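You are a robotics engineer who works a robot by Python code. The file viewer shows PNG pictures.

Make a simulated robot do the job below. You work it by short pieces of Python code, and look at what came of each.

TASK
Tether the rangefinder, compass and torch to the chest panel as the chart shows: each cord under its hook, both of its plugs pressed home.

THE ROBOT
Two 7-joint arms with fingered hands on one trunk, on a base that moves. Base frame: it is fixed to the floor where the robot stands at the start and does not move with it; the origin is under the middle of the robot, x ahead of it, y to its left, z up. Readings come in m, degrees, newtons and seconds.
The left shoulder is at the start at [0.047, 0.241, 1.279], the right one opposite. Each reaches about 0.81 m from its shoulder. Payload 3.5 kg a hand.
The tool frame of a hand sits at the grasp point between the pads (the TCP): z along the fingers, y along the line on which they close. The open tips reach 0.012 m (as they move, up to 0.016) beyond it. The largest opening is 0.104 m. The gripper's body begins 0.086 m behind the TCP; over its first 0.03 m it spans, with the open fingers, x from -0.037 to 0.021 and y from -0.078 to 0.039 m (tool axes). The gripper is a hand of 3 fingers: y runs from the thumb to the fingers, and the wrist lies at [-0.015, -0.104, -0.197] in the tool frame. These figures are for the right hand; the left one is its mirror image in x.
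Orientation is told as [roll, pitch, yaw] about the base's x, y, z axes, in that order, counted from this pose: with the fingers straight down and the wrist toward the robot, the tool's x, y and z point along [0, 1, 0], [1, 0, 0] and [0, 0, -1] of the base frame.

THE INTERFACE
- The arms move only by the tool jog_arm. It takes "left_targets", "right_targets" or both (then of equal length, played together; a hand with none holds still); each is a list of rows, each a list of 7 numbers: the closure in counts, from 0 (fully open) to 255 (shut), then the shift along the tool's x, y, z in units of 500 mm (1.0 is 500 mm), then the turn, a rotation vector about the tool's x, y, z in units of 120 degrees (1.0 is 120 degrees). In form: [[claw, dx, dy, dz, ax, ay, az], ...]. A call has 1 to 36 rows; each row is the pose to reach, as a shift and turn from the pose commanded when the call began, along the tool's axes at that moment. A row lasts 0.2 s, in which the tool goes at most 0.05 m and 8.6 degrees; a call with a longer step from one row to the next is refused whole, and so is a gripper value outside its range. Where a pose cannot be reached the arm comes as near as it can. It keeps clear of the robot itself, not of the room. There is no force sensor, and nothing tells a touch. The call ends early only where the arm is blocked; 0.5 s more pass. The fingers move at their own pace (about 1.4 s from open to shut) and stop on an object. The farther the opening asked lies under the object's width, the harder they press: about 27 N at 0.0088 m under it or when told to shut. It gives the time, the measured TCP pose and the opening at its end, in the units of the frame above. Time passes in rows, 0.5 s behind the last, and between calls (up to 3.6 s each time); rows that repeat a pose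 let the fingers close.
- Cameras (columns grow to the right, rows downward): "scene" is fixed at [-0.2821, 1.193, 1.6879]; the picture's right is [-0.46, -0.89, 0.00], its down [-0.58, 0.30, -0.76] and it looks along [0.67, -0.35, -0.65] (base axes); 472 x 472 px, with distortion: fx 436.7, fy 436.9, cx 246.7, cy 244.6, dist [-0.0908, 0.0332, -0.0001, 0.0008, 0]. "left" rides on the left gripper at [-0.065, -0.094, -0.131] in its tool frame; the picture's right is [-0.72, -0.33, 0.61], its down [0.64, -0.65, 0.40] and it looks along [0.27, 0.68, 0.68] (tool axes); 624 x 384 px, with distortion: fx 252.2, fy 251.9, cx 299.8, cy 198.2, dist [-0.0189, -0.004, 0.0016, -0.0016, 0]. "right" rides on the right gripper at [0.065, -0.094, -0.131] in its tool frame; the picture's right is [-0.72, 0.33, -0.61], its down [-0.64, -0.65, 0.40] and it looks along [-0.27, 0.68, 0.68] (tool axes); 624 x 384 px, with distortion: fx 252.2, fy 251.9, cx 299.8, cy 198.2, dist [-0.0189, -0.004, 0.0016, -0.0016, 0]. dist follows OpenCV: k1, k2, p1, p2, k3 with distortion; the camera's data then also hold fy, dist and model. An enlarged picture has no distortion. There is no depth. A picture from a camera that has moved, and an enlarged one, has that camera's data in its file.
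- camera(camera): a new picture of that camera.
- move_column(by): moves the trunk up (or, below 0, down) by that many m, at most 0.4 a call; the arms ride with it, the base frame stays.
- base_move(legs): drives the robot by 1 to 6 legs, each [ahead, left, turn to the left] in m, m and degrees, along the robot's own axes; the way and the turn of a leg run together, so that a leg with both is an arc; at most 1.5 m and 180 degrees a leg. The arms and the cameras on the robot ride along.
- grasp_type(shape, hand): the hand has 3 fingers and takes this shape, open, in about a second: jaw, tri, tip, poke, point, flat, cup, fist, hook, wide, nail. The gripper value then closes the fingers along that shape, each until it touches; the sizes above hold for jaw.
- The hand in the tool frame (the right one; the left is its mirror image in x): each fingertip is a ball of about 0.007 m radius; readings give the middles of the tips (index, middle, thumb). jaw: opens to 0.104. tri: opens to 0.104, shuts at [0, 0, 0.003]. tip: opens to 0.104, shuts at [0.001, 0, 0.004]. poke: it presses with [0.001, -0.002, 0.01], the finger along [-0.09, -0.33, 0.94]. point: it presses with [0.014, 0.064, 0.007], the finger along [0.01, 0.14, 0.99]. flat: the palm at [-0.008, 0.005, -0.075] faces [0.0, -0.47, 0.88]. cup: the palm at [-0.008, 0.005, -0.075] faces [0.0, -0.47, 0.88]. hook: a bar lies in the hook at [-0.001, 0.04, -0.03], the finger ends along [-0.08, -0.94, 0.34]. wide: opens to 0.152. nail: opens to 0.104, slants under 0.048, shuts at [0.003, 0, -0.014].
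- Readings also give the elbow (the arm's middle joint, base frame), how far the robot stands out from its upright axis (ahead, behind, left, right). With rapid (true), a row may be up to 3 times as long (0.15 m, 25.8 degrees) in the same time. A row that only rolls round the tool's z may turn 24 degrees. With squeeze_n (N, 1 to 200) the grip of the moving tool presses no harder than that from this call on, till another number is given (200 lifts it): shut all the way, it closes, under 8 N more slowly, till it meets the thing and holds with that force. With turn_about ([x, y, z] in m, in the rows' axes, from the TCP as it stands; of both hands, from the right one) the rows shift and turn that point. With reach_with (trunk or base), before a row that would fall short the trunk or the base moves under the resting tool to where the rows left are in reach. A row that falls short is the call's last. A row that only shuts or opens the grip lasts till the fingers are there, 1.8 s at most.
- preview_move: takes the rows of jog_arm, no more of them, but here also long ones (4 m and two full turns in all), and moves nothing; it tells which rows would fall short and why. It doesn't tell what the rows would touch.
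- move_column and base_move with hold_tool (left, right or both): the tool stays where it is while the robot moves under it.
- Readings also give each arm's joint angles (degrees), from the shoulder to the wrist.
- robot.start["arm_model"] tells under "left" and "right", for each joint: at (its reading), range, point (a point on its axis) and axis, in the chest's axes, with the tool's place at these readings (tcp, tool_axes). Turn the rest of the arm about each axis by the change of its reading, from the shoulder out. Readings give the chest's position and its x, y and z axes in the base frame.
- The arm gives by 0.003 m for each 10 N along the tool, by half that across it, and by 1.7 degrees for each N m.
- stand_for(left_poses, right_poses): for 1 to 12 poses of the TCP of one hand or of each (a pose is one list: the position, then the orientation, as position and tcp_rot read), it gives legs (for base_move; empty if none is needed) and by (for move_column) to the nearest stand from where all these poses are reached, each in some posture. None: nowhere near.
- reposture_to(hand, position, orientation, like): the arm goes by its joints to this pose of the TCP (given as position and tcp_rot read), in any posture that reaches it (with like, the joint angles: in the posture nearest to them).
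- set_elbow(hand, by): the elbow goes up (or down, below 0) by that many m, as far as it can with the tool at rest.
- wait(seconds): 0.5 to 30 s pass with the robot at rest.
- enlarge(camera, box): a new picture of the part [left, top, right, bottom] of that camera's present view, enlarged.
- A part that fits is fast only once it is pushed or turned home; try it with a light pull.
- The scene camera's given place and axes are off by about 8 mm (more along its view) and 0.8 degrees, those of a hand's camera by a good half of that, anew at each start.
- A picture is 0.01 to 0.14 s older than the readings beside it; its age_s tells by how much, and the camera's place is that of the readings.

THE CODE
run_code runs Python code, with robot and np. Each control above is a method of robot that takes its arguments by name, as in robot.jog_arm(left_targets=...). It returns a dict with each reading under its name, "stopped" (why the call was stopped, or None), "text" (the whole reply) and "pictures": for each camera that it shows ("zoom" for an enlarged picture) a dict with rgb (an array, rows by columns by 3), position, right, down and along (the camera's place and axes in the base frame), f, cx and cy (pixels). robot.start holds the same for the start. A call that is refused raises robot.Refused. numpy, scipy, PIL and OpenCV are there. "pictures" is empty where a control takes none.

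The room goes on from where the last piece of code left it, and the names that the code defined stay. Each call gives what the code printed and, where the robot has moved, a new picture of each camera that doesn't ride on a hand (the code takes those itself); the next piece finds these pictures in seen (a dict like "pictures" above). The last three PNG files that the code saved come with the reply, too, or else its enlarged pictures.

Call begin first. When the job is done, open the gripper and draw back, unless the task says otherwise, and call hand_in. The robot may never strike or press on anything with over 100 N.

Request:
begin()

```text
The code runs in /workdir/runs/start0.
time: 0.0
left_position: [0.3565, 0.3916, 1.114]
left_tcp_rot: [0.1, 0.0, 0.1]
left_finger_gap: 0.1034
left_shape: jaw
left_fingertips: [[-0.0056, 0.0577, 0.003], [0.0106, 0.059, 0.0038], [0.0002, -0.0587, 0.0023]]
left_joint angles: [12.1, 46.3, 29.8, 137.3, 58.2, -111.7, 18.8]
left_elbow: [0.0961, 0.4682, 1.087]
right_position: [0.5357, -0.0261, 1.1343]
right_tcp_rot: [0.0, 0.0, 0.0]
right_finger_gap: 0.1037
right_shape: jaw
right_fingertips: [[0.0054, 0.0577, 0.0037], [-0.0105, 0.0587, 0.0042], [0.0002, -0.0583, 0.0024]]
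right_joint angles: [94.2, 17.1, -80.1, 94.4, -125.3, 90.3, -106.0]
right_elbow: [0.3436, -0.3005, 1.2843]
trunk travel left (down, up): [-0.375, 0.379]
robot x, y, heading: [0.0018, -0.0007, -0.0]
stands out: [0.612, 0.24, 0.542, 0.363]
chest position: [0.0271, 0.001, 1.2807]
chest axes: [[0.9972, 0.0, -0.0753], [0.0, 1.0, 0.0], [0.0753, 0.0, 0.9972]]
at 0 s; pictures: scene
```

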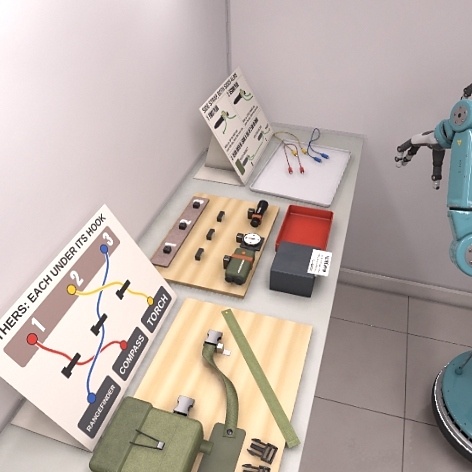

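```python
from PIL import Image
import json
print(robot.start.keys())
print(json.dumps(robot.start['arm_model'],default=str))
def save(p,name,scale=1):
    im=Image.fromarray(p['rgb'])
    if scale!=1: im=im.resize((int(im.width*scale),int(im.height*scale)),Image.LANCZOS)
    im.save(name)
r=robot.enlarge(camera='scene',box=[0,190,200,460]); save(r['pictures']['zoom'],'a.png'); print(r['pictures']['zoom']['rgb'].shape, r['text'])
r=robot.enlarge(camera='scene',box=[140,180,300,310]); save(r['pictures']['zoom'],'b.png')
r=robot.enlarge(camera='scene',box=[190,60,360,220]); save(r['pictures']['zoom'],'c.png')
```

```text
dict_keys(['stopped', 'text', 'time', 'left_position', 'left_tcp_rot', 'left_finger_gap', 'left_shape', 'left_fingertips', 'left_joint angles', 'left_elbow', 'right_position', 'right_tcp_rot', 'right_finger_gap', 'right_shape', 'right_fingertips', 'right_joint angles', 'right_elbow', 'trunk travel left (down, up)', 'robot x, y, heading', 'stands out', 'chest position', 'chest axes', 'pictures', 'arm_model'])
{"left": {"at": [12.14, 46.29, 29.79, 137.31, 58.22, -111.67, 18.75], "range": [[-66.0, 170.0], [-23.0, 147.0], [-147.0, 147.0], [2.0, 144.0], [-164.0, 164.0], [-115.0, 115.0], [-172.0, 172.0]], "point": [[0.02, 0.1735, 0.0], [0.02, 0.2405, 0.0], [0.0331, 0.3059, -0.0611], [0.086, 0.4684, -0.1884], [0.1424, 0.4631, -0.1138], [0.2214, 0.4066, 0.0486], [0.2577, 0.4066, 0.0073]], "axis": [[0.0, -1.0, 0.0], [0.9777, 0.0, 0.2102], [-0.1453, -0.7229, 0.6755], [0.6176, -0.5997, -0.5089], [-0.4173, 0.2987, -0.8583], [-0.2415, -0.9469, -0.2121], [-0.6601, 0.0001, 0.7512]], "slides": [false, false, false, false, false, false, false], "tcp": [0.3403, 0.3915, -0.1402], "tool_axes": [[0.0, 1.0, -0.0001], [0.9972, 0.0, 0.0751], [0.0751, -0.0001, -0.9972]]}, "right":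 {"at": [94.18, 17.06, -80.13, 94.35, -125.34, 90.34, -105.96], "range": [[-66.0, 170.0], [-23.0, 147.0], [-147.0, 147.0], [2.0, 144.0], [-164.0, 164.0], [-115.0, 115.0], [-172.0, 172.0]], "point": [[0.02, -0.1735, 0.0], [0.02, -0.2405, 0.0], [0.1063, -0.2671, 0.0063], [0.3155, -0.302, 0.0265], [0.3615, -0.2227, 0.0455], [0.3998, -0.0407, 0.0808], [0.4361, -0.0407, 0.0395]], "axis": [[0.0, -1.0, 0.0], [0.0728, 0.0, -0.9973], [0.9534, -0.2934, 0.0696], [-0.1219, -0.1639, 0.9789], [0.2027, 0.9614, 0.1862], [-0.7221, 0.2752, -0.6347], [0.6602, 0.0, -0.7511]], "slides": [false, false, false, false, false, false, false], "tcp": [0.5188, -0.0256, -0.1081], "tool_axes": [[0.0001, 1.0, 0.0002], [0.9972, -0.0001, 0.0753], [0.0753, 0.0002, -0.9972]]}}
(472, 472, 3) 1.68 times; it has an f, cx and cy of its own
at 0 s; pictures: a.png, b.png, c.png
```

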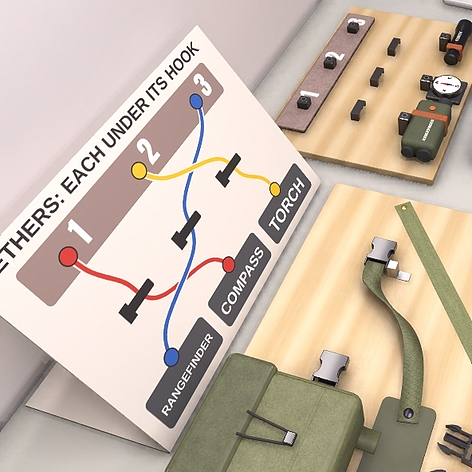

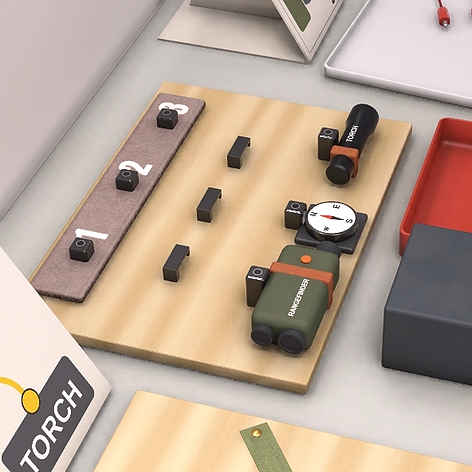

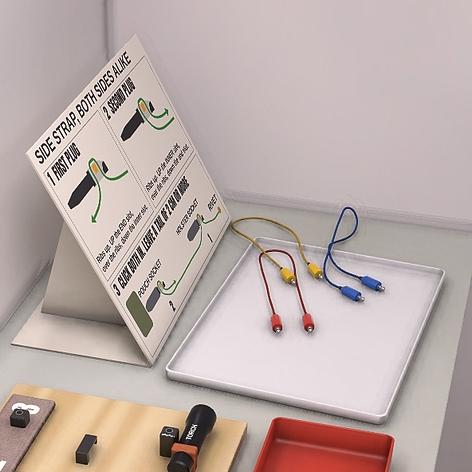

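```python
import cv2
def ray(p,u,v):
    K=np.array([[p['f'],0,p['cx']],[0,p.get('fy',p['f']),p['cy']],[0,0,1.]])
    d=p.get('dist',None)
    if d is not None:
        xy=cv2.undistortPoints(np.array([[[u,v]]],float),K,np.array(d,float))[0,0]
    else: xy=np.array([(u-p['cx'])/K[0,0],(v-p['cy'])/K[1,1]])
    d=np.array(p['along'])+xy[0]*np.array(p['right'])+xy[1]*np.array(p['down'])
    return np.array(p['position']),d/np.linalg.norm(d)
def onz(p,u,v,z):
    o,d=ray(p,u,v); return o+d*(z-o[2])/d[2]
s=robot.start['pictures']['scene']
print({k:v for k,v in s.items() if k!='rgb'})
for z in (0.75,0.85,0.9):
  print(z,[np.round(onz(s,*uv,z),3) for uv in [(365,137),(300,470),(196,204),(168,248),(290,169),(210,234),(240,268)]])
for c in ('left','right'):
    r=robot.camera(camera=c); p=r['pictures'][c]; save(p,c+'.png',1.5); print({k:v for k,v in p.items() if k!='rgb'})
r=robot.enlarge(camera='scene',box=[0,190,200,390]); save(r['pictures']['zoom'],'a.png',1.5)
```

```text
{'position': array([-0.2821,  1.193 ,  1.6879]), 'right': array([-0.4574, -0.8893,  0.    ]), 'down': array([-0.5814,  0.299 , -0.7567]), 'along': array([ 0.6729, -0.3461, -0.6538]), 'f': 436.7, 'cx': 246.7, 'cy': 244.6, 'fy': 436.9, 'dist': array([-0.0908,  0.0332, -0.0001,  0.0008,  0.    ]), 'model': 'radial', 'age_s': 0.102}
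0.75 [array([ 1.114, -0.146,  0.75 ]), array([-0.007,  0.927,  0.75 ]), array([0.972, 0.758, 0.75 ]), array([0.786, 0.933, 0.75 ]), array([1.026, 0.32 , 0.75 ]), array([0.789, 0.782, 0.75 ]), array([0.594, 0.766, 0.75 ])]
0.85 [array([ 0.965, -0.003,  0.85 ]), array([-0.037,  0.955,  0.85 ]), array([0.839, 0.805, 0.85 ]), array([0.672, 0.961, 0.85 ]), array([0.886, 0.413, 0.85 ]), array([0.675, 0.826, 0.85 ]), array([0.501, 0.811, 0.85 ])]
0.9 [array([0.89 , 0.068, 0.9  ]), array([-0.051,  0.969,  0.9  ]), array([0.772, 0.828, 0.9  ]), array([0.615, 0.974, 0.9  ]), array([0.816, 0.459, 0.9  ]), array([0.617, 0.848, 0.9  ]), array([0.454, 0.834, 0.9  ])]
{'position': array([0.2631, 0.326 , 1.2467]), 'right': array([-0.3271, -0.7191, -0.6132]), 'down': array([-0.6529,  0.641 , -0.4036]), 'along': array([ 0.6833,  0.2683, -0.6791]), 'f': 252.2, 'cx': 299.8, 'cy': 198.2, 'fy': 251.9, 'dist': array([-0.0189, -0.004 ,  0.0016, -0.0016,  0.    ]), 'model': 'radial', 'age_s': 0.083}
{'position': array([0.441 , 0.0387, 1.2649]), 'right': array([ 0.3265, -0.7194,  0.6131]), 'down': array([-0.6525, -0.6408, -0.4044]), 'along': array([ 0.6838, -0.2679, -0.6786]), 'f': 252.2, 'cx': 299.8, 'cy': 198.2, 'fy': 251.9, 'dist': array([-0.0189, -0.004 ,  0.0016, -0.0016,  0.    ]), 'model': 'radial', 'age_s': 0.073}
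at 0 s; pictures: left.png, right.png, a.png
```

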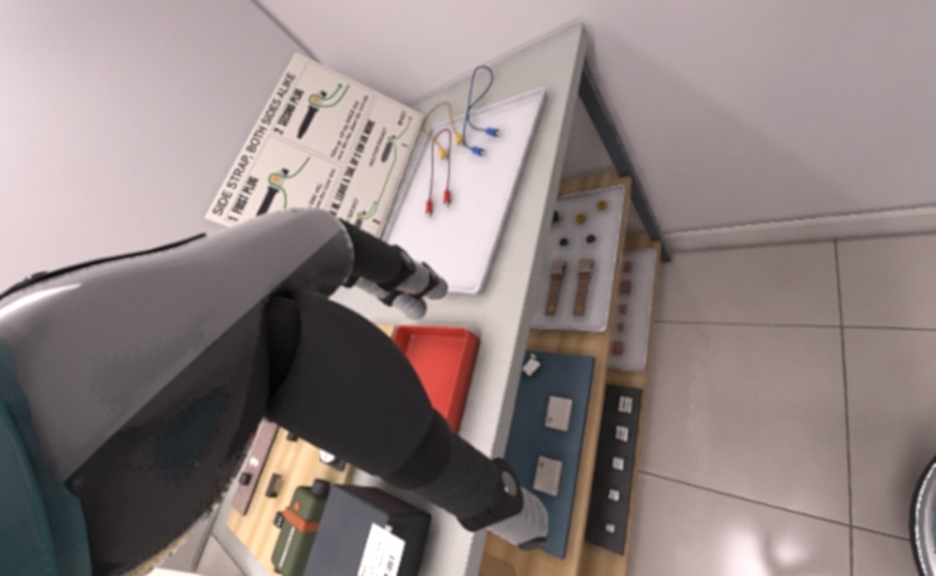

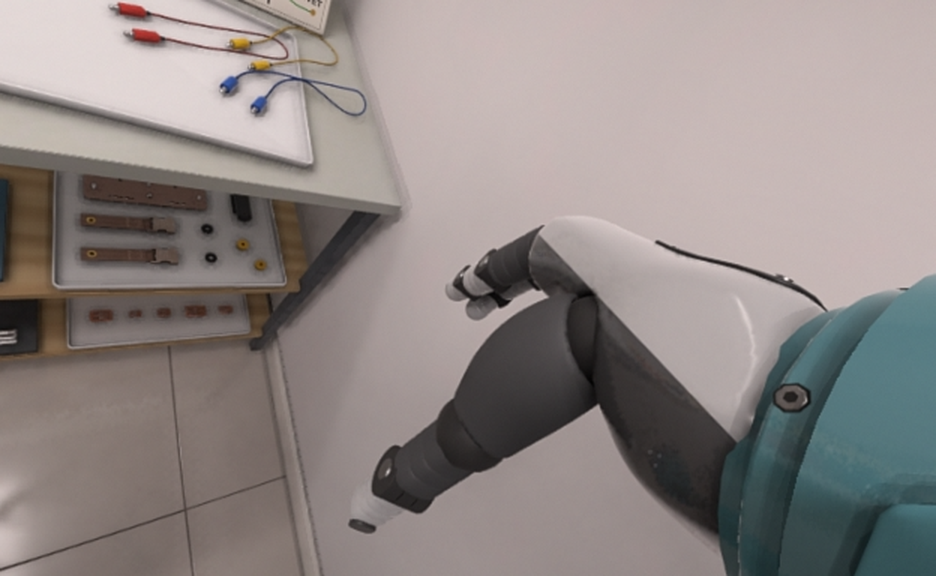

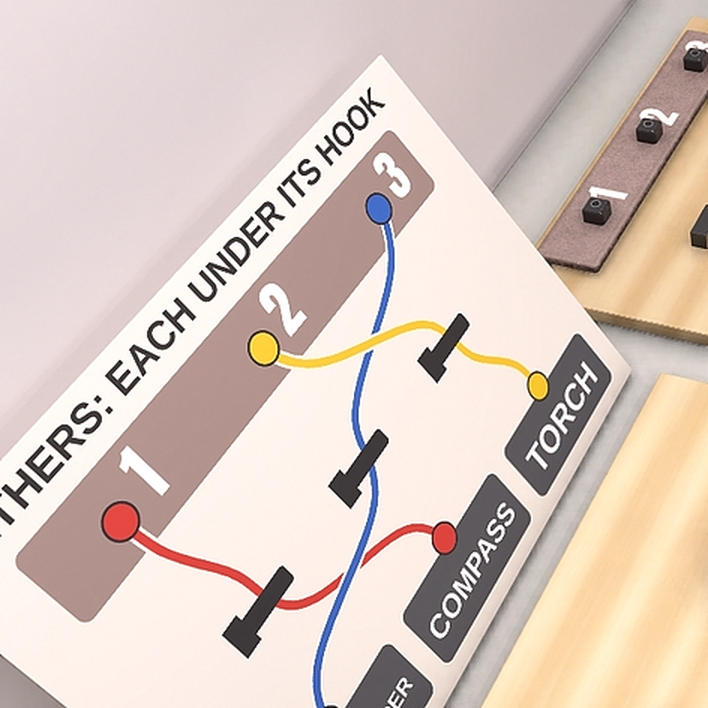

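```python
P={}
for c in ('left','right'):
    P[c]=robot.camera(camera=c)['pictures'][c]
def tri(obs):
    A=np.zeros((3,3));b=np.zeros(3);rs=[]
    for p,u,v in obs:
        o,d=ray(p,u,v);M=np.eye(3)-np.outer(d,d);A+=M;b+=M@o;rs.append((o,M))
    x=np.linalg.solve(A,b)
    return np.round(x,4),[round(float(np.linalg.norm(M@(x-o))),4) for o,M in rs]
L,R=P['left'],P['right']
print(tri([(s,365,136),(L,582/1.5,22/1.5),(R,400/1.5,208/1.5)]))
print(tri([(s,190+277*170/472,55+322*170/472),(L,430/1.5,207/1.5),(R,132/1.5,10/1.5)]))
print(tri([(s,190+372*170/472,55+283*170/472),(L,492/1.5,132/1.5),(R,259/1.5,104/1.5)]))
r=robot.enlarge(camera='scene',box=[180,210,260,290]); P['z1']=r['pictures']['zoom'];save(P['z1'],'a.png',2)
r=robot.enlarge(camera='scene',box=[265,110,345,190]); P['z2']=r['pictures']['zoom'];save(P['z2'],'b.png',2)
r=robot.enlarge(camera='right',box=[60,0,260,100]); P['z3']=r['pictures']['zoom'];save(P['z3'],'c.png',2)
```

```text
(array([0.9291, 0.0283, 0.8684]), [0.0085, 0.0032, 0.0086])
(array([0.8588, 0.4313, 0.8613]), [0.0001, 0.0023, 0.0023])
(array([0.8857, 0.2621, 0.8628]), [0.0005, 0.0031, 0.0029])
at 0 s; pictures: a.png, b.png, c.png
```

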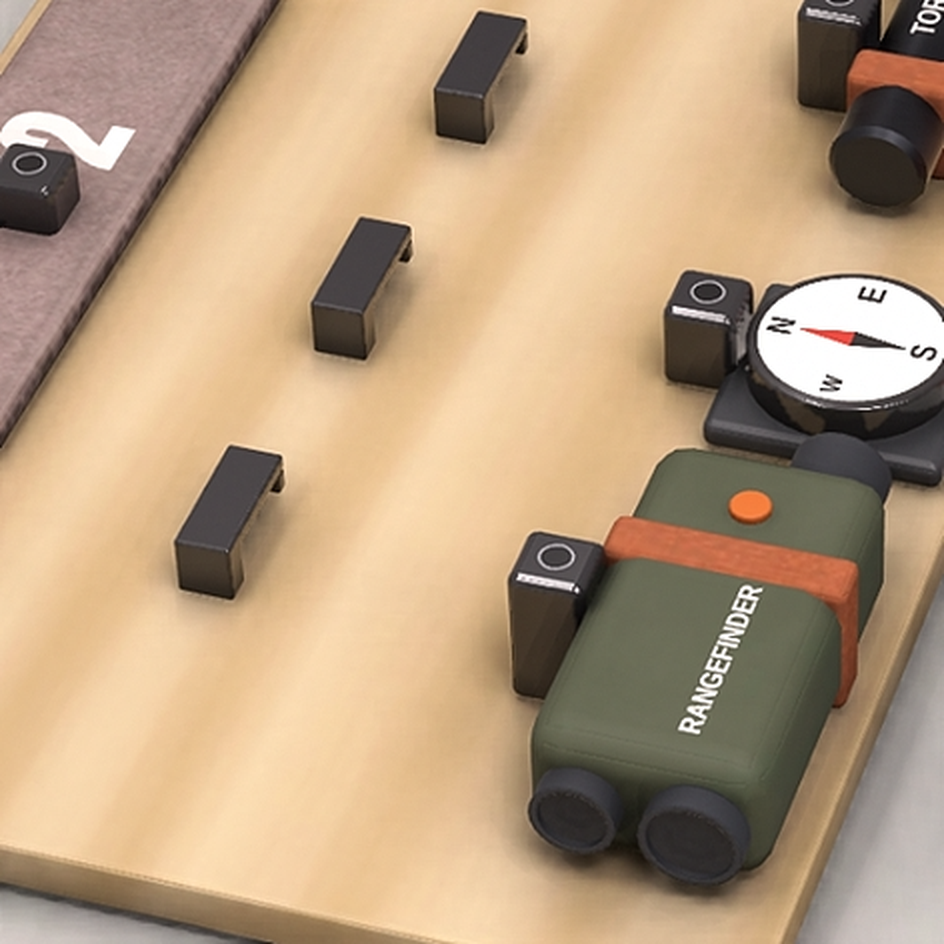

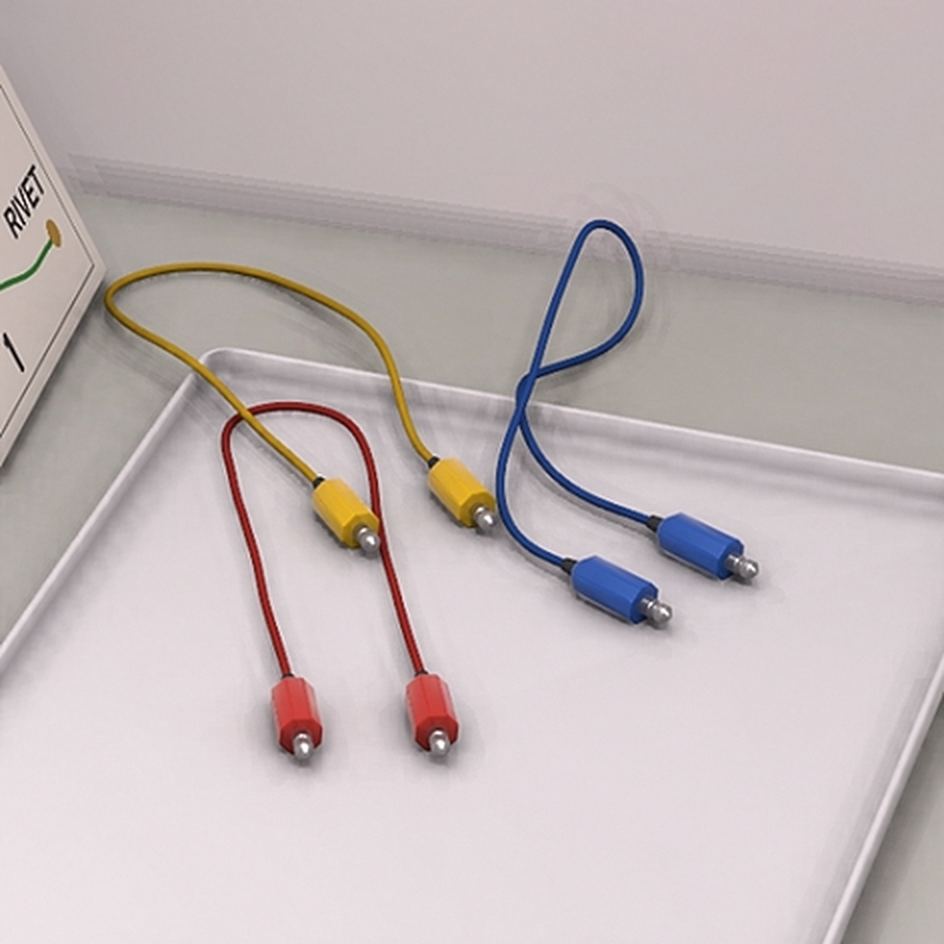

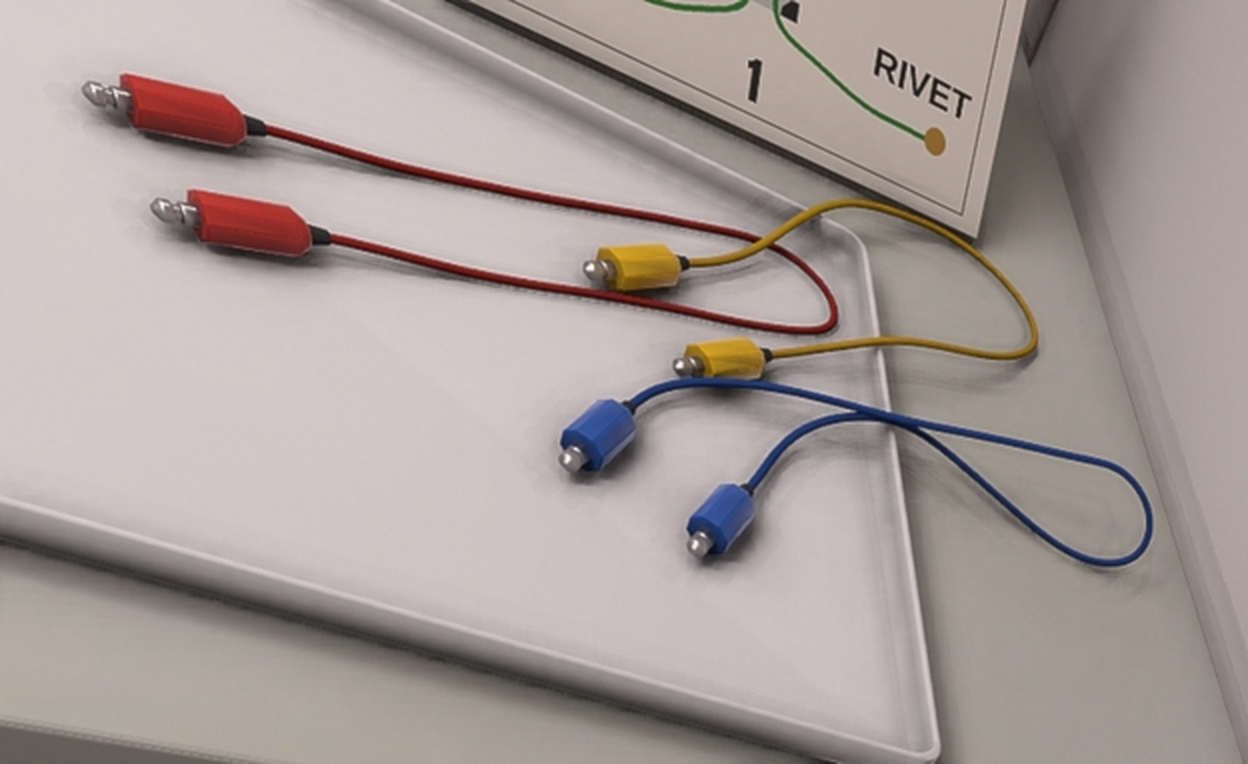

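```python
from scipy.spatial.transform import Rotation as Rot
R0=np.array([[0,1,0],[1,0,0],[0,0,-1.]]).T
def rpy2R(r): return Rot.from_euler('xyz',r,degrees=True).as_matrix()@R0
def R2rpy(R): return Rot.from_matrix(R@R0.T).as_euler('xyz',degrees=True)
H=46.3
T=Rot.from_euler('z',H,degrees=True).as_matrix()   # table frame -> base frame
def tb(p): return T.T@np.array(p,float)
def bt(p): return T@np.array(p,float)
np.set_printoptions(precision=4,suppress=True,linewidth=150)
z1=P['z1'];z2=P['z2']
for n,uv,z in [('hook1',(228,500),.88),('hook2',(362,268),.88),('hook3',(480,55),.88),('s2',(30,163),.885),('rf',(556,556),.90),('comp',(708,291),.885)]:
    print(n,tb(onz(z1,uv[0]/2,uv[1]/2,z)))
for n,uv in [('r1',(297,710)),('r1p',(303,750)),('r2',(432,708)),('r2p',(440,745)),('y1',(343,512)),('y1p',(372,545)),('y2',(460,490)),('y2p',(488,520)),('b1',(612,590)),('b1p',(668,615)),('b2',(700,545)),('b2p',(755,570))]:
    print(n,tb(onz(z2,uv[0]/2,uv[1]/2,.862)))
r=robot.base_move(legs=[[0,0,46.3],[0.2,0,0]]); print(r['text'])
for c in ('left','right'):
    P[c]=robot.camera(camera=c)['pictures'][c]; save(P[c],c+'.png',1.5)
```

```text
hook1 [1.0499 0.2008 0.88  ]
hook2 [1.0493 0.1105 0.88  ]
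hook3 [1.0499 0.019  0.88  ]
s2 [1.1419 0.1005 0.885 ]
rf [0.9621 0.2179 0.9   ]
comp [0.9624 0.1005 0.885 ]
r1 [ 0.9044 -0.3296  0.862 ]
r1p [ 0.8976 -0.3071  0.862 ]
r2 [ 0.8643 -0.3427  0.862 ]
r2p [ 0.8577 -0.3219  0.862 ]
y1 [ 0.9161 -0.4563  0.862 ]
y1p [ 0.9026 -0.4375  0.862 ]
y2 [ 0.8819 -0.4818  0.862 ]
y2p [ 0.8692 -0.4646  0.862 ]
b1 [ 0.8225 -0.4309  0.862 ]
b1p [ 0.8027 -0.4203  0.862 ]
b2 [ 0.7997 -0.468   0.862 ]
b2p [ 0.7801 -0.4568  0.862 ]
time: 4.0
left_position: [0.1112, 0.6711, 1.1163]
left_tcp_rot: [0.0, 0.0, 45.4]
left_finger_gap: 0.1034
left_shape: jaw
left_fingertips: [[-0.0056, 0.0577, 0.003], [0.0106, 0.059, 0.0038], [0.0002, -0.0587, 0.0023]]
left_joint angles: [12.1, 46.3, 29.8, 137.3, 58.2, -111.7, 18.7]
left_elbow: [-0.1289, 0.5424, 1.0836]
right_position: [0.5348, 0.5069, 1.1331]
right_tcp_rot: [0.0, 0.0, 45.3]
right_finger_gap: 0.1037
right_shape: jaw
right_fingertips: [[0.0054, 0.0577, 0.0037], [-0.0105, 0.0587, 0.0042], [0.0002, -0.0583, 0.0024]]
right_joint angles: [94.2, 17.1, -80.1, 94.4, -125.3, 90.3, -106.0]
right_elbow: [0.5934, 0.1769, 1.2844]
trunk travel left (down, up): [-0.375, 0.379]
robot x, y, heading: [0.1415, 0.1426, 45.1]
stands out: [0.613, 0.24, 0.542, 0.363]
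chest position: [0.1591, 0.1621, 1.2794]
chest axes: [[0.7002, 0.7099, -0.0759], [-0.712, 0.7022, 0.0], [0.0533, 0.0541, 0.9971]]
at 4 s; pictures: scene, left.png, right.png
```

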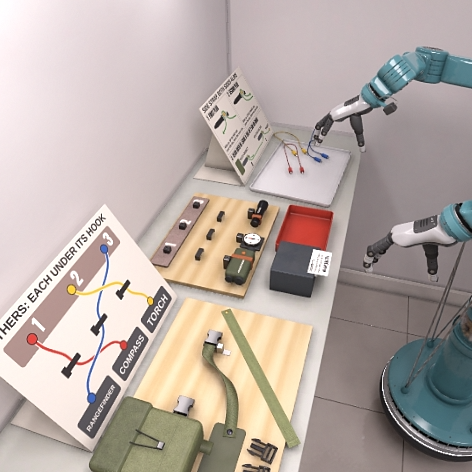

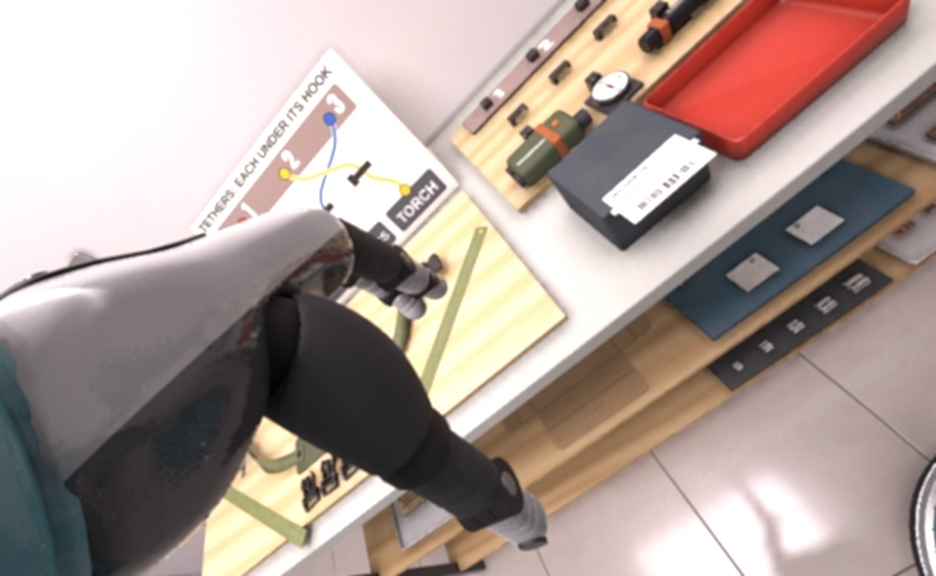

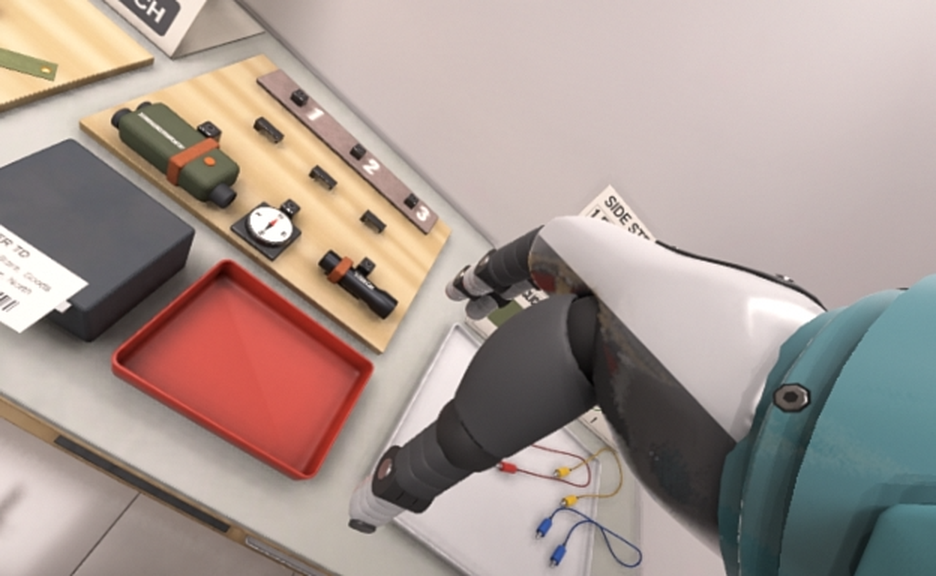

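```python
S=r
CL={'left':0,'right':0}
def upd(r):
    global S
    if 'right_position' in r: S=r
    if r.get('stopped'): print('STOPPED:',r['stopped'])
    return r
def pose(h):  # table frame
    return tb(S[h+'_position']), T.T@rpy2R(S[h+'_tcp_rot'])
def Rt(roll=0,pitch=0,yaw=0): return rpy2R([roll,pitch,yaw])  # orientation in table frame
def mkrows(p0,Ra,way,claw,step=0.03,astep=7.0):
    rows=[];pp,RR=p0,Ra
    for (p1,R1) in way:
        p1=np.array(p1,float)
        rv=Rot.from_matrix(RR.T@R1).as_rotvec()
        n=max(1,int(np.ceil(np.linalg.norm(p1-pp)/step-1e-6)),int(np.ceil(np.degrees(np.linalg.norm(rv))/astep-1e-6)))
        for i in range(1,n+1):
            t=i/n; p=pp+(p1-pp)*t; Rm=RR@Rot.from_rotvec(rv*t).as_matrix()
            rows.append((p,Rm))
        pp,RR=p1,R1
    return rows
def enc(p0,Ra,rows,claw):
    return [[float(claw)]+list(map(float,Ra.T@(p-p0)/0.5))+list(map(float,np.degrees(Rot.from_matrix(Ra.T@Rm).as_rotvec())/120)) for p,Rm in rows]
def path(h,way,claw=None,step=0.03,astep=7.0,quiet=False,**kw):
    if claw is None: claw=CL[h]
    CL[h]=claw
    p0,Ra=pose(h)
    rows=mkrows(p0,Ra,way,claw,step,astep)
    while rows:
        ch,rows=rows[:36],rows[36:]
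        r=upd(robot.jog_arm(**{h+'_targets':enc(p0,Ra,ch,claw)},**kw))
        if r.get('stopped'): break
        p0,Ra=ch[-1]
    p,Rm=pose(h)
    if not quiet: print(h,'at',p,'err mm',np.round((p-way[-1][0])*1000,1),'deg',round(float(np.degrees(Rot.from_matrix(Rm.T@way[-1][1]).magnitude())),2),'gap',S[h+'_finger_gap'],'q',S[h+'_joint angles'])
    return r
def move(h,p,Rm=None,**kw):
    if Rm is None: Rm=pose(h)[1]
    return path(h,[(np.array(p,float),Rm)],**kw)
def prev(h,way):
    p0,Ra=pose(h)
    rows=mkrows(p0,Ra,[(np.array(p,float),Rm) for p,Rm in way],0,0.2,30)
    r=robot.preview_move(**{h+'_targets':enc(p0,Ra,rows,CL[h])}); print(r['text']); return r
def grip(h,c,n=1,**kw):
    CL[h]=c
    r=upd(robot.jog_arm(**{h+'_targets':[[float(c),0,0,0,0,0,0]]*n},**kw)); print(h,'gap',S[h+'_finger_gap'],S[h+'_fingertips']); return r
def basepose():
    x,y,hd=S['robot x, y, heading']; p=tb([x,y,0]); return np.array([p[0],p[1],hd-H])
def goto(a,l,hd=0,**kw):
    b=basepose(); d=Rot.from_euler('z',b[2],degrees=True).as_matrix().T@np.array([a-b[0],l-b[1],0])
    legs=[]
    if np.linalg.norm(d)>0.003: legs.append([float(d[0]),float(d[1]),0])
    if abs(hd-b[2])>1.5: legs.append([0,0,float(hd-b[2])])
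    if legs: upd(robot.base_move(legs=legs,**kw))
    print('base',basepose())
def cam(c): 
    return robot.camera(camera=c)['pictures'][c]
def zoom(c,box): 
    return robot.enlarge(camera=c,box=[int(round(b)) for b in box])['pictures']['zoom']
def proj(p,X):  # X in table frame
    d=bt(X)-np.array(p['position']); z=d@p['along']; x=d@p['right']/z; y=d@p['down']/z
    if p.get('dist') is not None:
        k1,k2,p1,p2,k3=p['dist']; r2=x*x+y*y; k=1+k1*r2+k2*r2*r2
        x,y=x*k+2*p1*x*y+p2*(r2+2*x*x), y*k+p1*(r2+2*y*y)+2*p2*x*y
    return np.array([p['cx']+p['f']*x,p['cy']+p.get('fy',p['f'])*y])
for h in ('left','right'):
    upd(robot.grasp_type(shape='tip',hand=h)); print(S[h+'_fingertips'],S[h+'_finger_gap'])
for c in (100,150,190,220,255):
    grip('right',c)
print(basepose(),pose('right'))
save(zoom('scene',[290,60,410,180]),'a.png',2)
save(cam('right'),'b.png',1.5)
```

```text
[[-0.001, 0.0572, 0.0035], [0.0085, -0.0026, -0.045], [0.0002, -0.0587, 0.0023]] 0.1027
[[0.0001, 0.0571, 0.0031], [-0.0089, -0.004, -0.0445], [0.0002, -0.0583, 0.0024]] 0.1028
right gap 0.0638 [[0.0003, 0.0385, 0.0041], [-0.0093, -0.0044, -0.0474], [0.0002, -0.0397, 0.0033]]
right gap 0.0431 [[0.0002, 0.0276, 0.0041], [-0.0093, -0.0044, -0.0474], [0.001, -0.0291, 0.0029]]
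right gap 0.0266 [[0.001, 0.0152, 0.0028], [-0.0096, -0.004, -0.0489], [0.0006, -0.0178, 0.0016]]
right gap 0.0149 [[-0.0001, 0.0131, 0.0039], [-0.0092, -0.0041, -0.0456], [0.0003, -0.0148, 0.0014]]
right gap 0.0002 [[0.0037, 0.0033, 0.0046], [-0.0095, -0.0036, -0.0478], [-0.0003, -0.0057, 0.0032]]
[ 0.2014 -0.0037 -1.2   ] (array([ 0.736 , -0.0366,  1.1334]), array([[ 0.0175,  0.9998,  0.    ],
       [ 0.9998, -0.0175,  0.    ],
       [ 0.    ,  0.    , -1.    ]]))
at 12 s; pictures: scene, a.png, b.png
```

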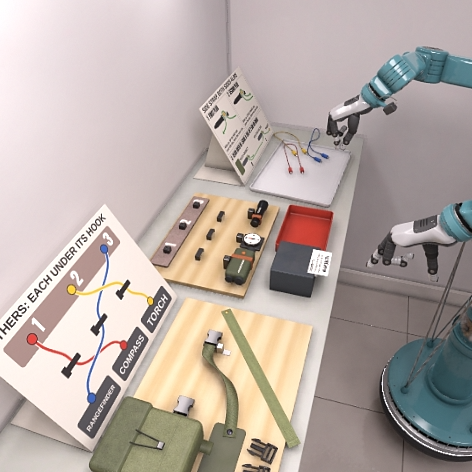

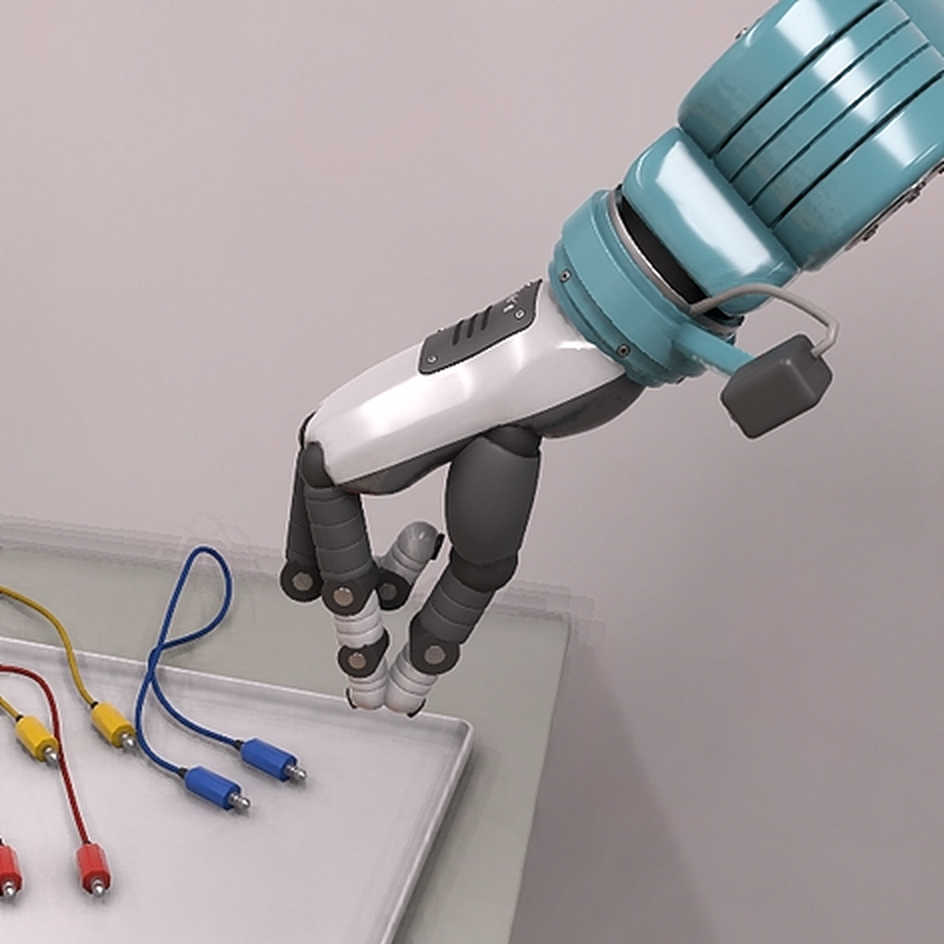

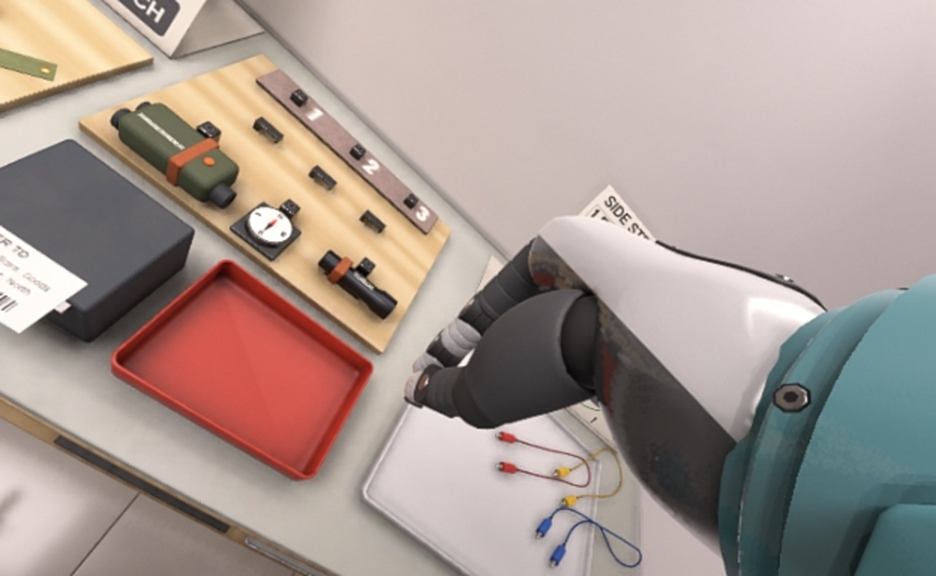

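```python
goto(0.37,0.10,0)
print(S['text'])
prev('right',[([0.98,0.02,1.03],Rt())])
move('right',[0.98,0.02,1.03],Rt())
P['r1']=cam('right'); save(P['r1'],'a.png',1.5)
P['l1']=cam('left'); save(P['l1'],'b.png',1.5)
```

```text
base [ 0.3658  0.1006 -1.2   ]
time: 14.1
left_position: [0.1511, 0.8616, 1.1154]
left_tcp_rot: [0.0, 0.0, 45.3]
left_finger_gap: 0.1041
left_shape: tip
left_fingertips: [[-0.0011, 0.0578, 0.002], [0.0089, -0.0043, -0.0467], [-0.0004, -0.0597, 0.0017]]
left_joint angles: [12.1, 46.3, 29.8, 137.3, 58.2, -111.7, 18.8]
left_elbow: [-0.0846, 0.7361, 1.0878]
right_position: [0.5731, 0.6973, 1.1336]
right_tcp_rot: [0.0, 0.0, 45.2]
right_finger_gap: 0.0002
right_shape: tip
right_fingertips: [[0.0028, -0.004, 0.0021], [-0.0095, -0.0036, -0.0478], [-0.0061, 0.0001, 0.0]]
right_joint angles: [94.2, 17.1, -80.1, 94.4, -125.3, 90.3, -106.0]
right_elbow: [0.6371, 0.3673, 1.282]
trunk travel left (down, up): [-0.375, 0.379]
robot x, y, heading: [0.18, 0.334, 45.1]
stands out: [0.578, 0.24, 0.542, 0.364]
chest position: [0.1988, 0.3532, 1.2822]
chest axes: [[0.7013, 0.7089, -0.075], [-0.7109, 0.7033, 0.0002], [0.0528, 0.0532, 0.9972]]
every row is in reach
right fingertips at the last pose, as now bent (base frame): [[0.659, 0.722, 1.028], [0.668, 0.713, 1.077], [0.67, 0.718, 1.029]]
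right at [0.9821 0.0201 1.0318] err mm [2.1 0.1 1.8] deg 0.17 gap 0.0002 q [85.2, 18.2, -85.4, 76.0, -131.0, 70.1, -117.7]
at 17 s; pictures: scene, a.png, b.png
```

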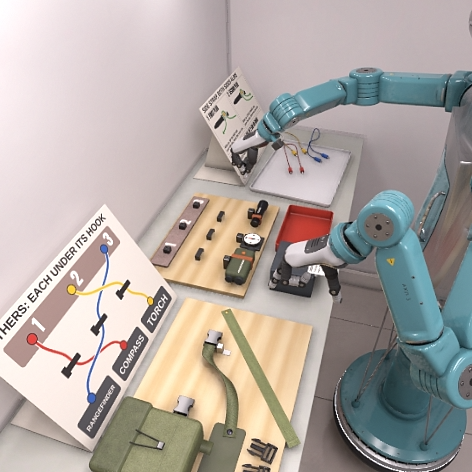

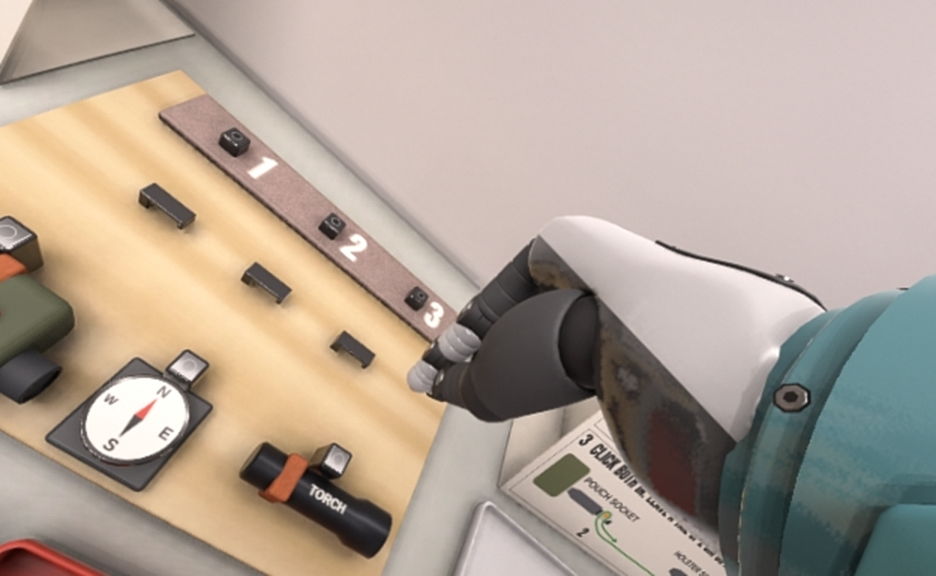

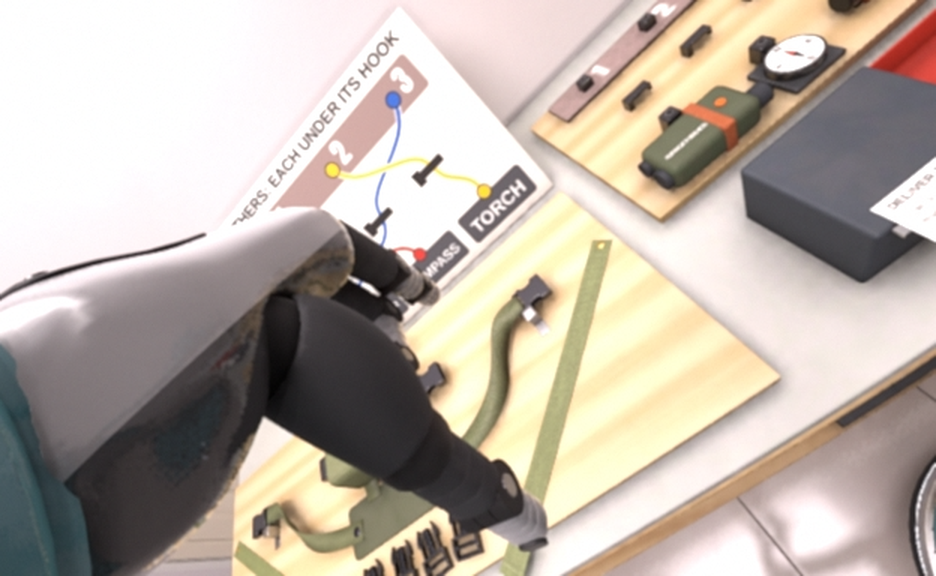

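```python
grip('right',150)
save(zoom('right',[70,70,200,160]),'a.png',2)
save(zoom('right',[150,130,300,260]),'b.png',2)
save(zoom('right',[90,215,260,335]),'c.png',2)
```

```text
right gap 0.0378 [[0.0, 0.0282, 0.0047], [-0.0089, -0.0042, -0.0469], [-0.0005, -0.0289, 0.0028]]
at 24 s; pictures: scene, a.png, b.png, c.png
```

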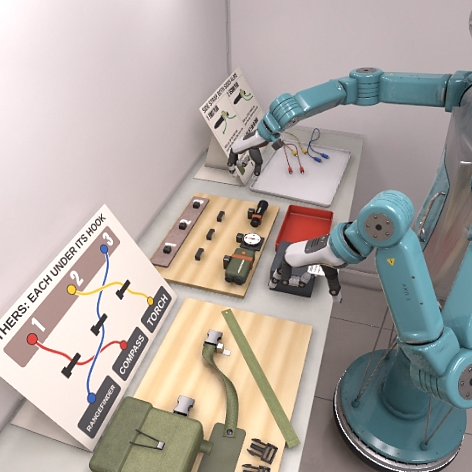

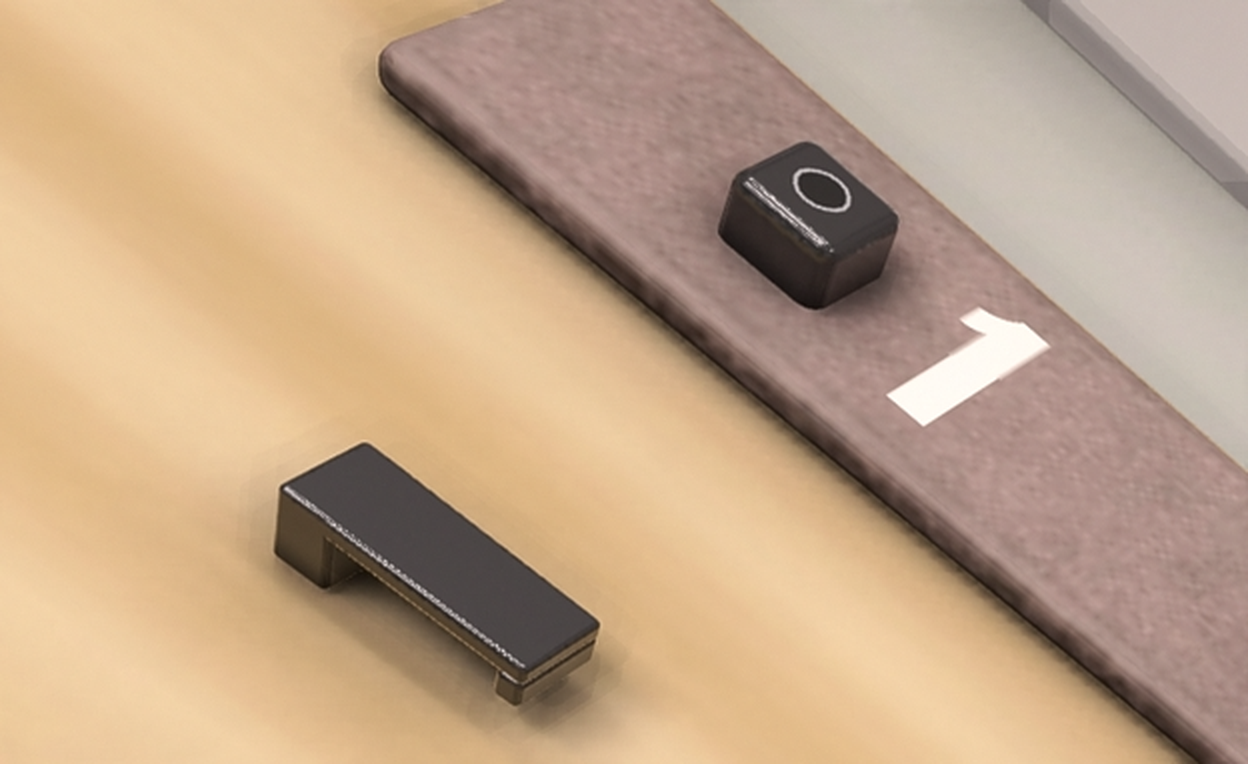

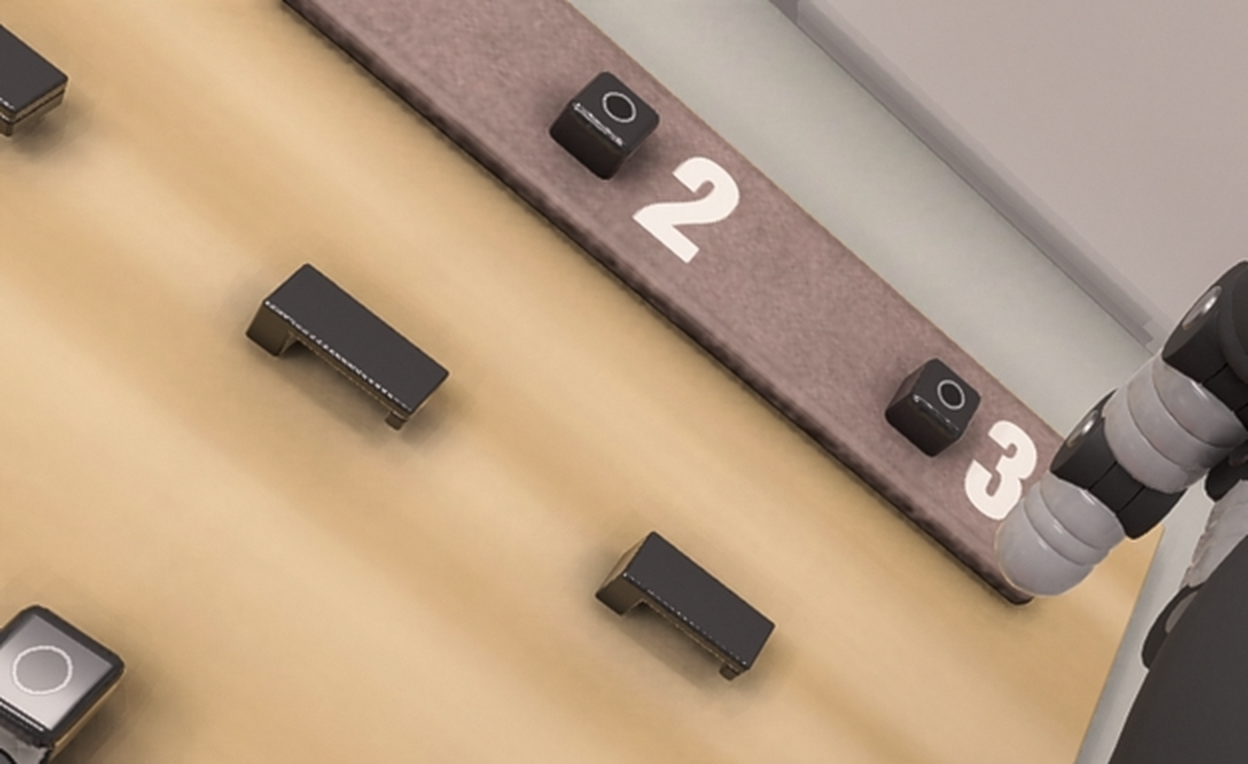

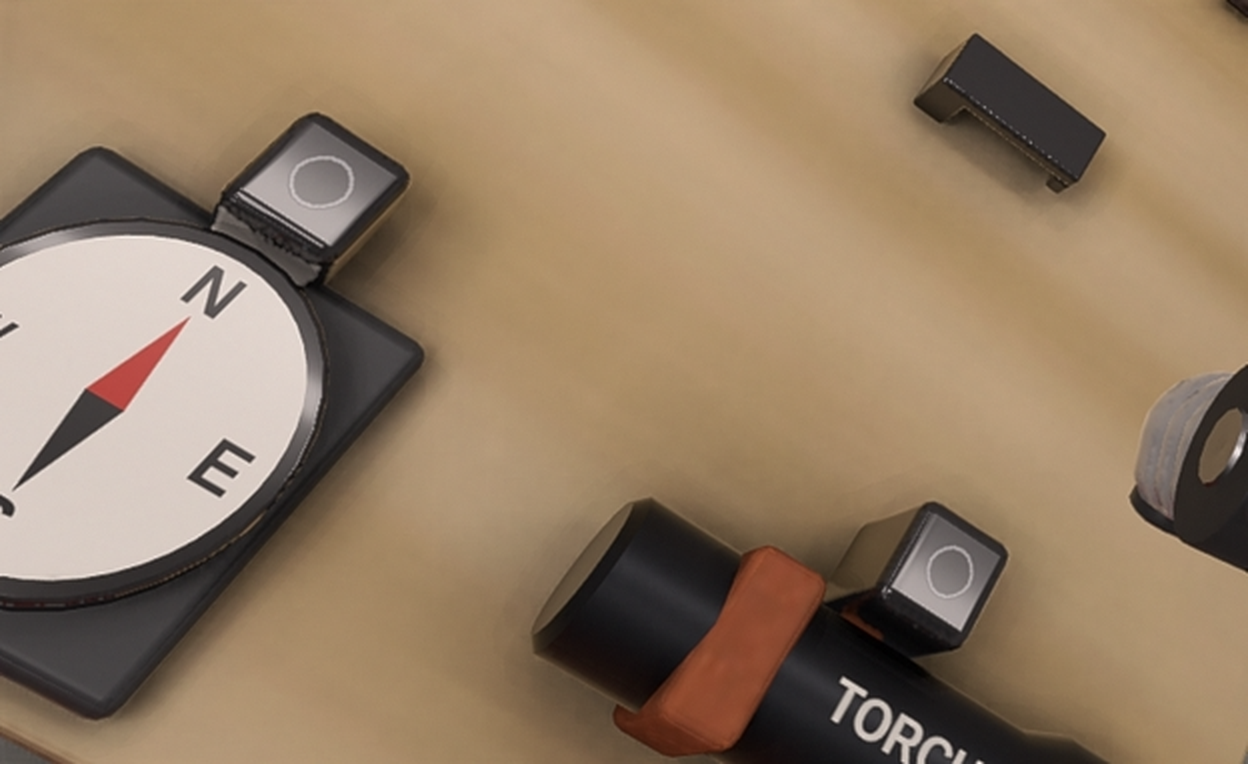

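```python
def ttri(obs):
    x,e=tri(obs); return tb(x),e
grip('right',200)
move('right',[0.98,-0.06,1.07],Rt(0,0,20))
P['r2']=cam('right'); save(P['r2'],'a.png',1.5)
move('right',[1.05,0.10,1.07],Rt(0,15,-10))
P['r3']=cam('right'); save(P['r3'],'b.png',1.5)
P['zs']=zoom('scene',[150,185,280,315]); save(P['zs'],'c.png',2)
```

```text
right gap 0.0218 [[-0.0001, 0.0176, 0.0039], [-0.0089, -0.0042, -0.0469], [0.0006, -0.0193, 0.003]]
right at [ 0.9792 -0.0604  1.0697] err mm [-0.8 -0.4 -0.3] deg 0.5 gap 0.0231 q [87.5, 33.9, -81.6, 81.0, -113.3, 60.3, -150.7]
right at [1.0302 0.0527 1.0684] err mm [-19.8 -47.3  -1.6] deg 9.84 gap 0.0231 q [92.3, -12.3, -74.1, 13.8, -117.8, 68.0, -152.0]
at 28 s; pictures: scene, a.png, b.png, c.png
```

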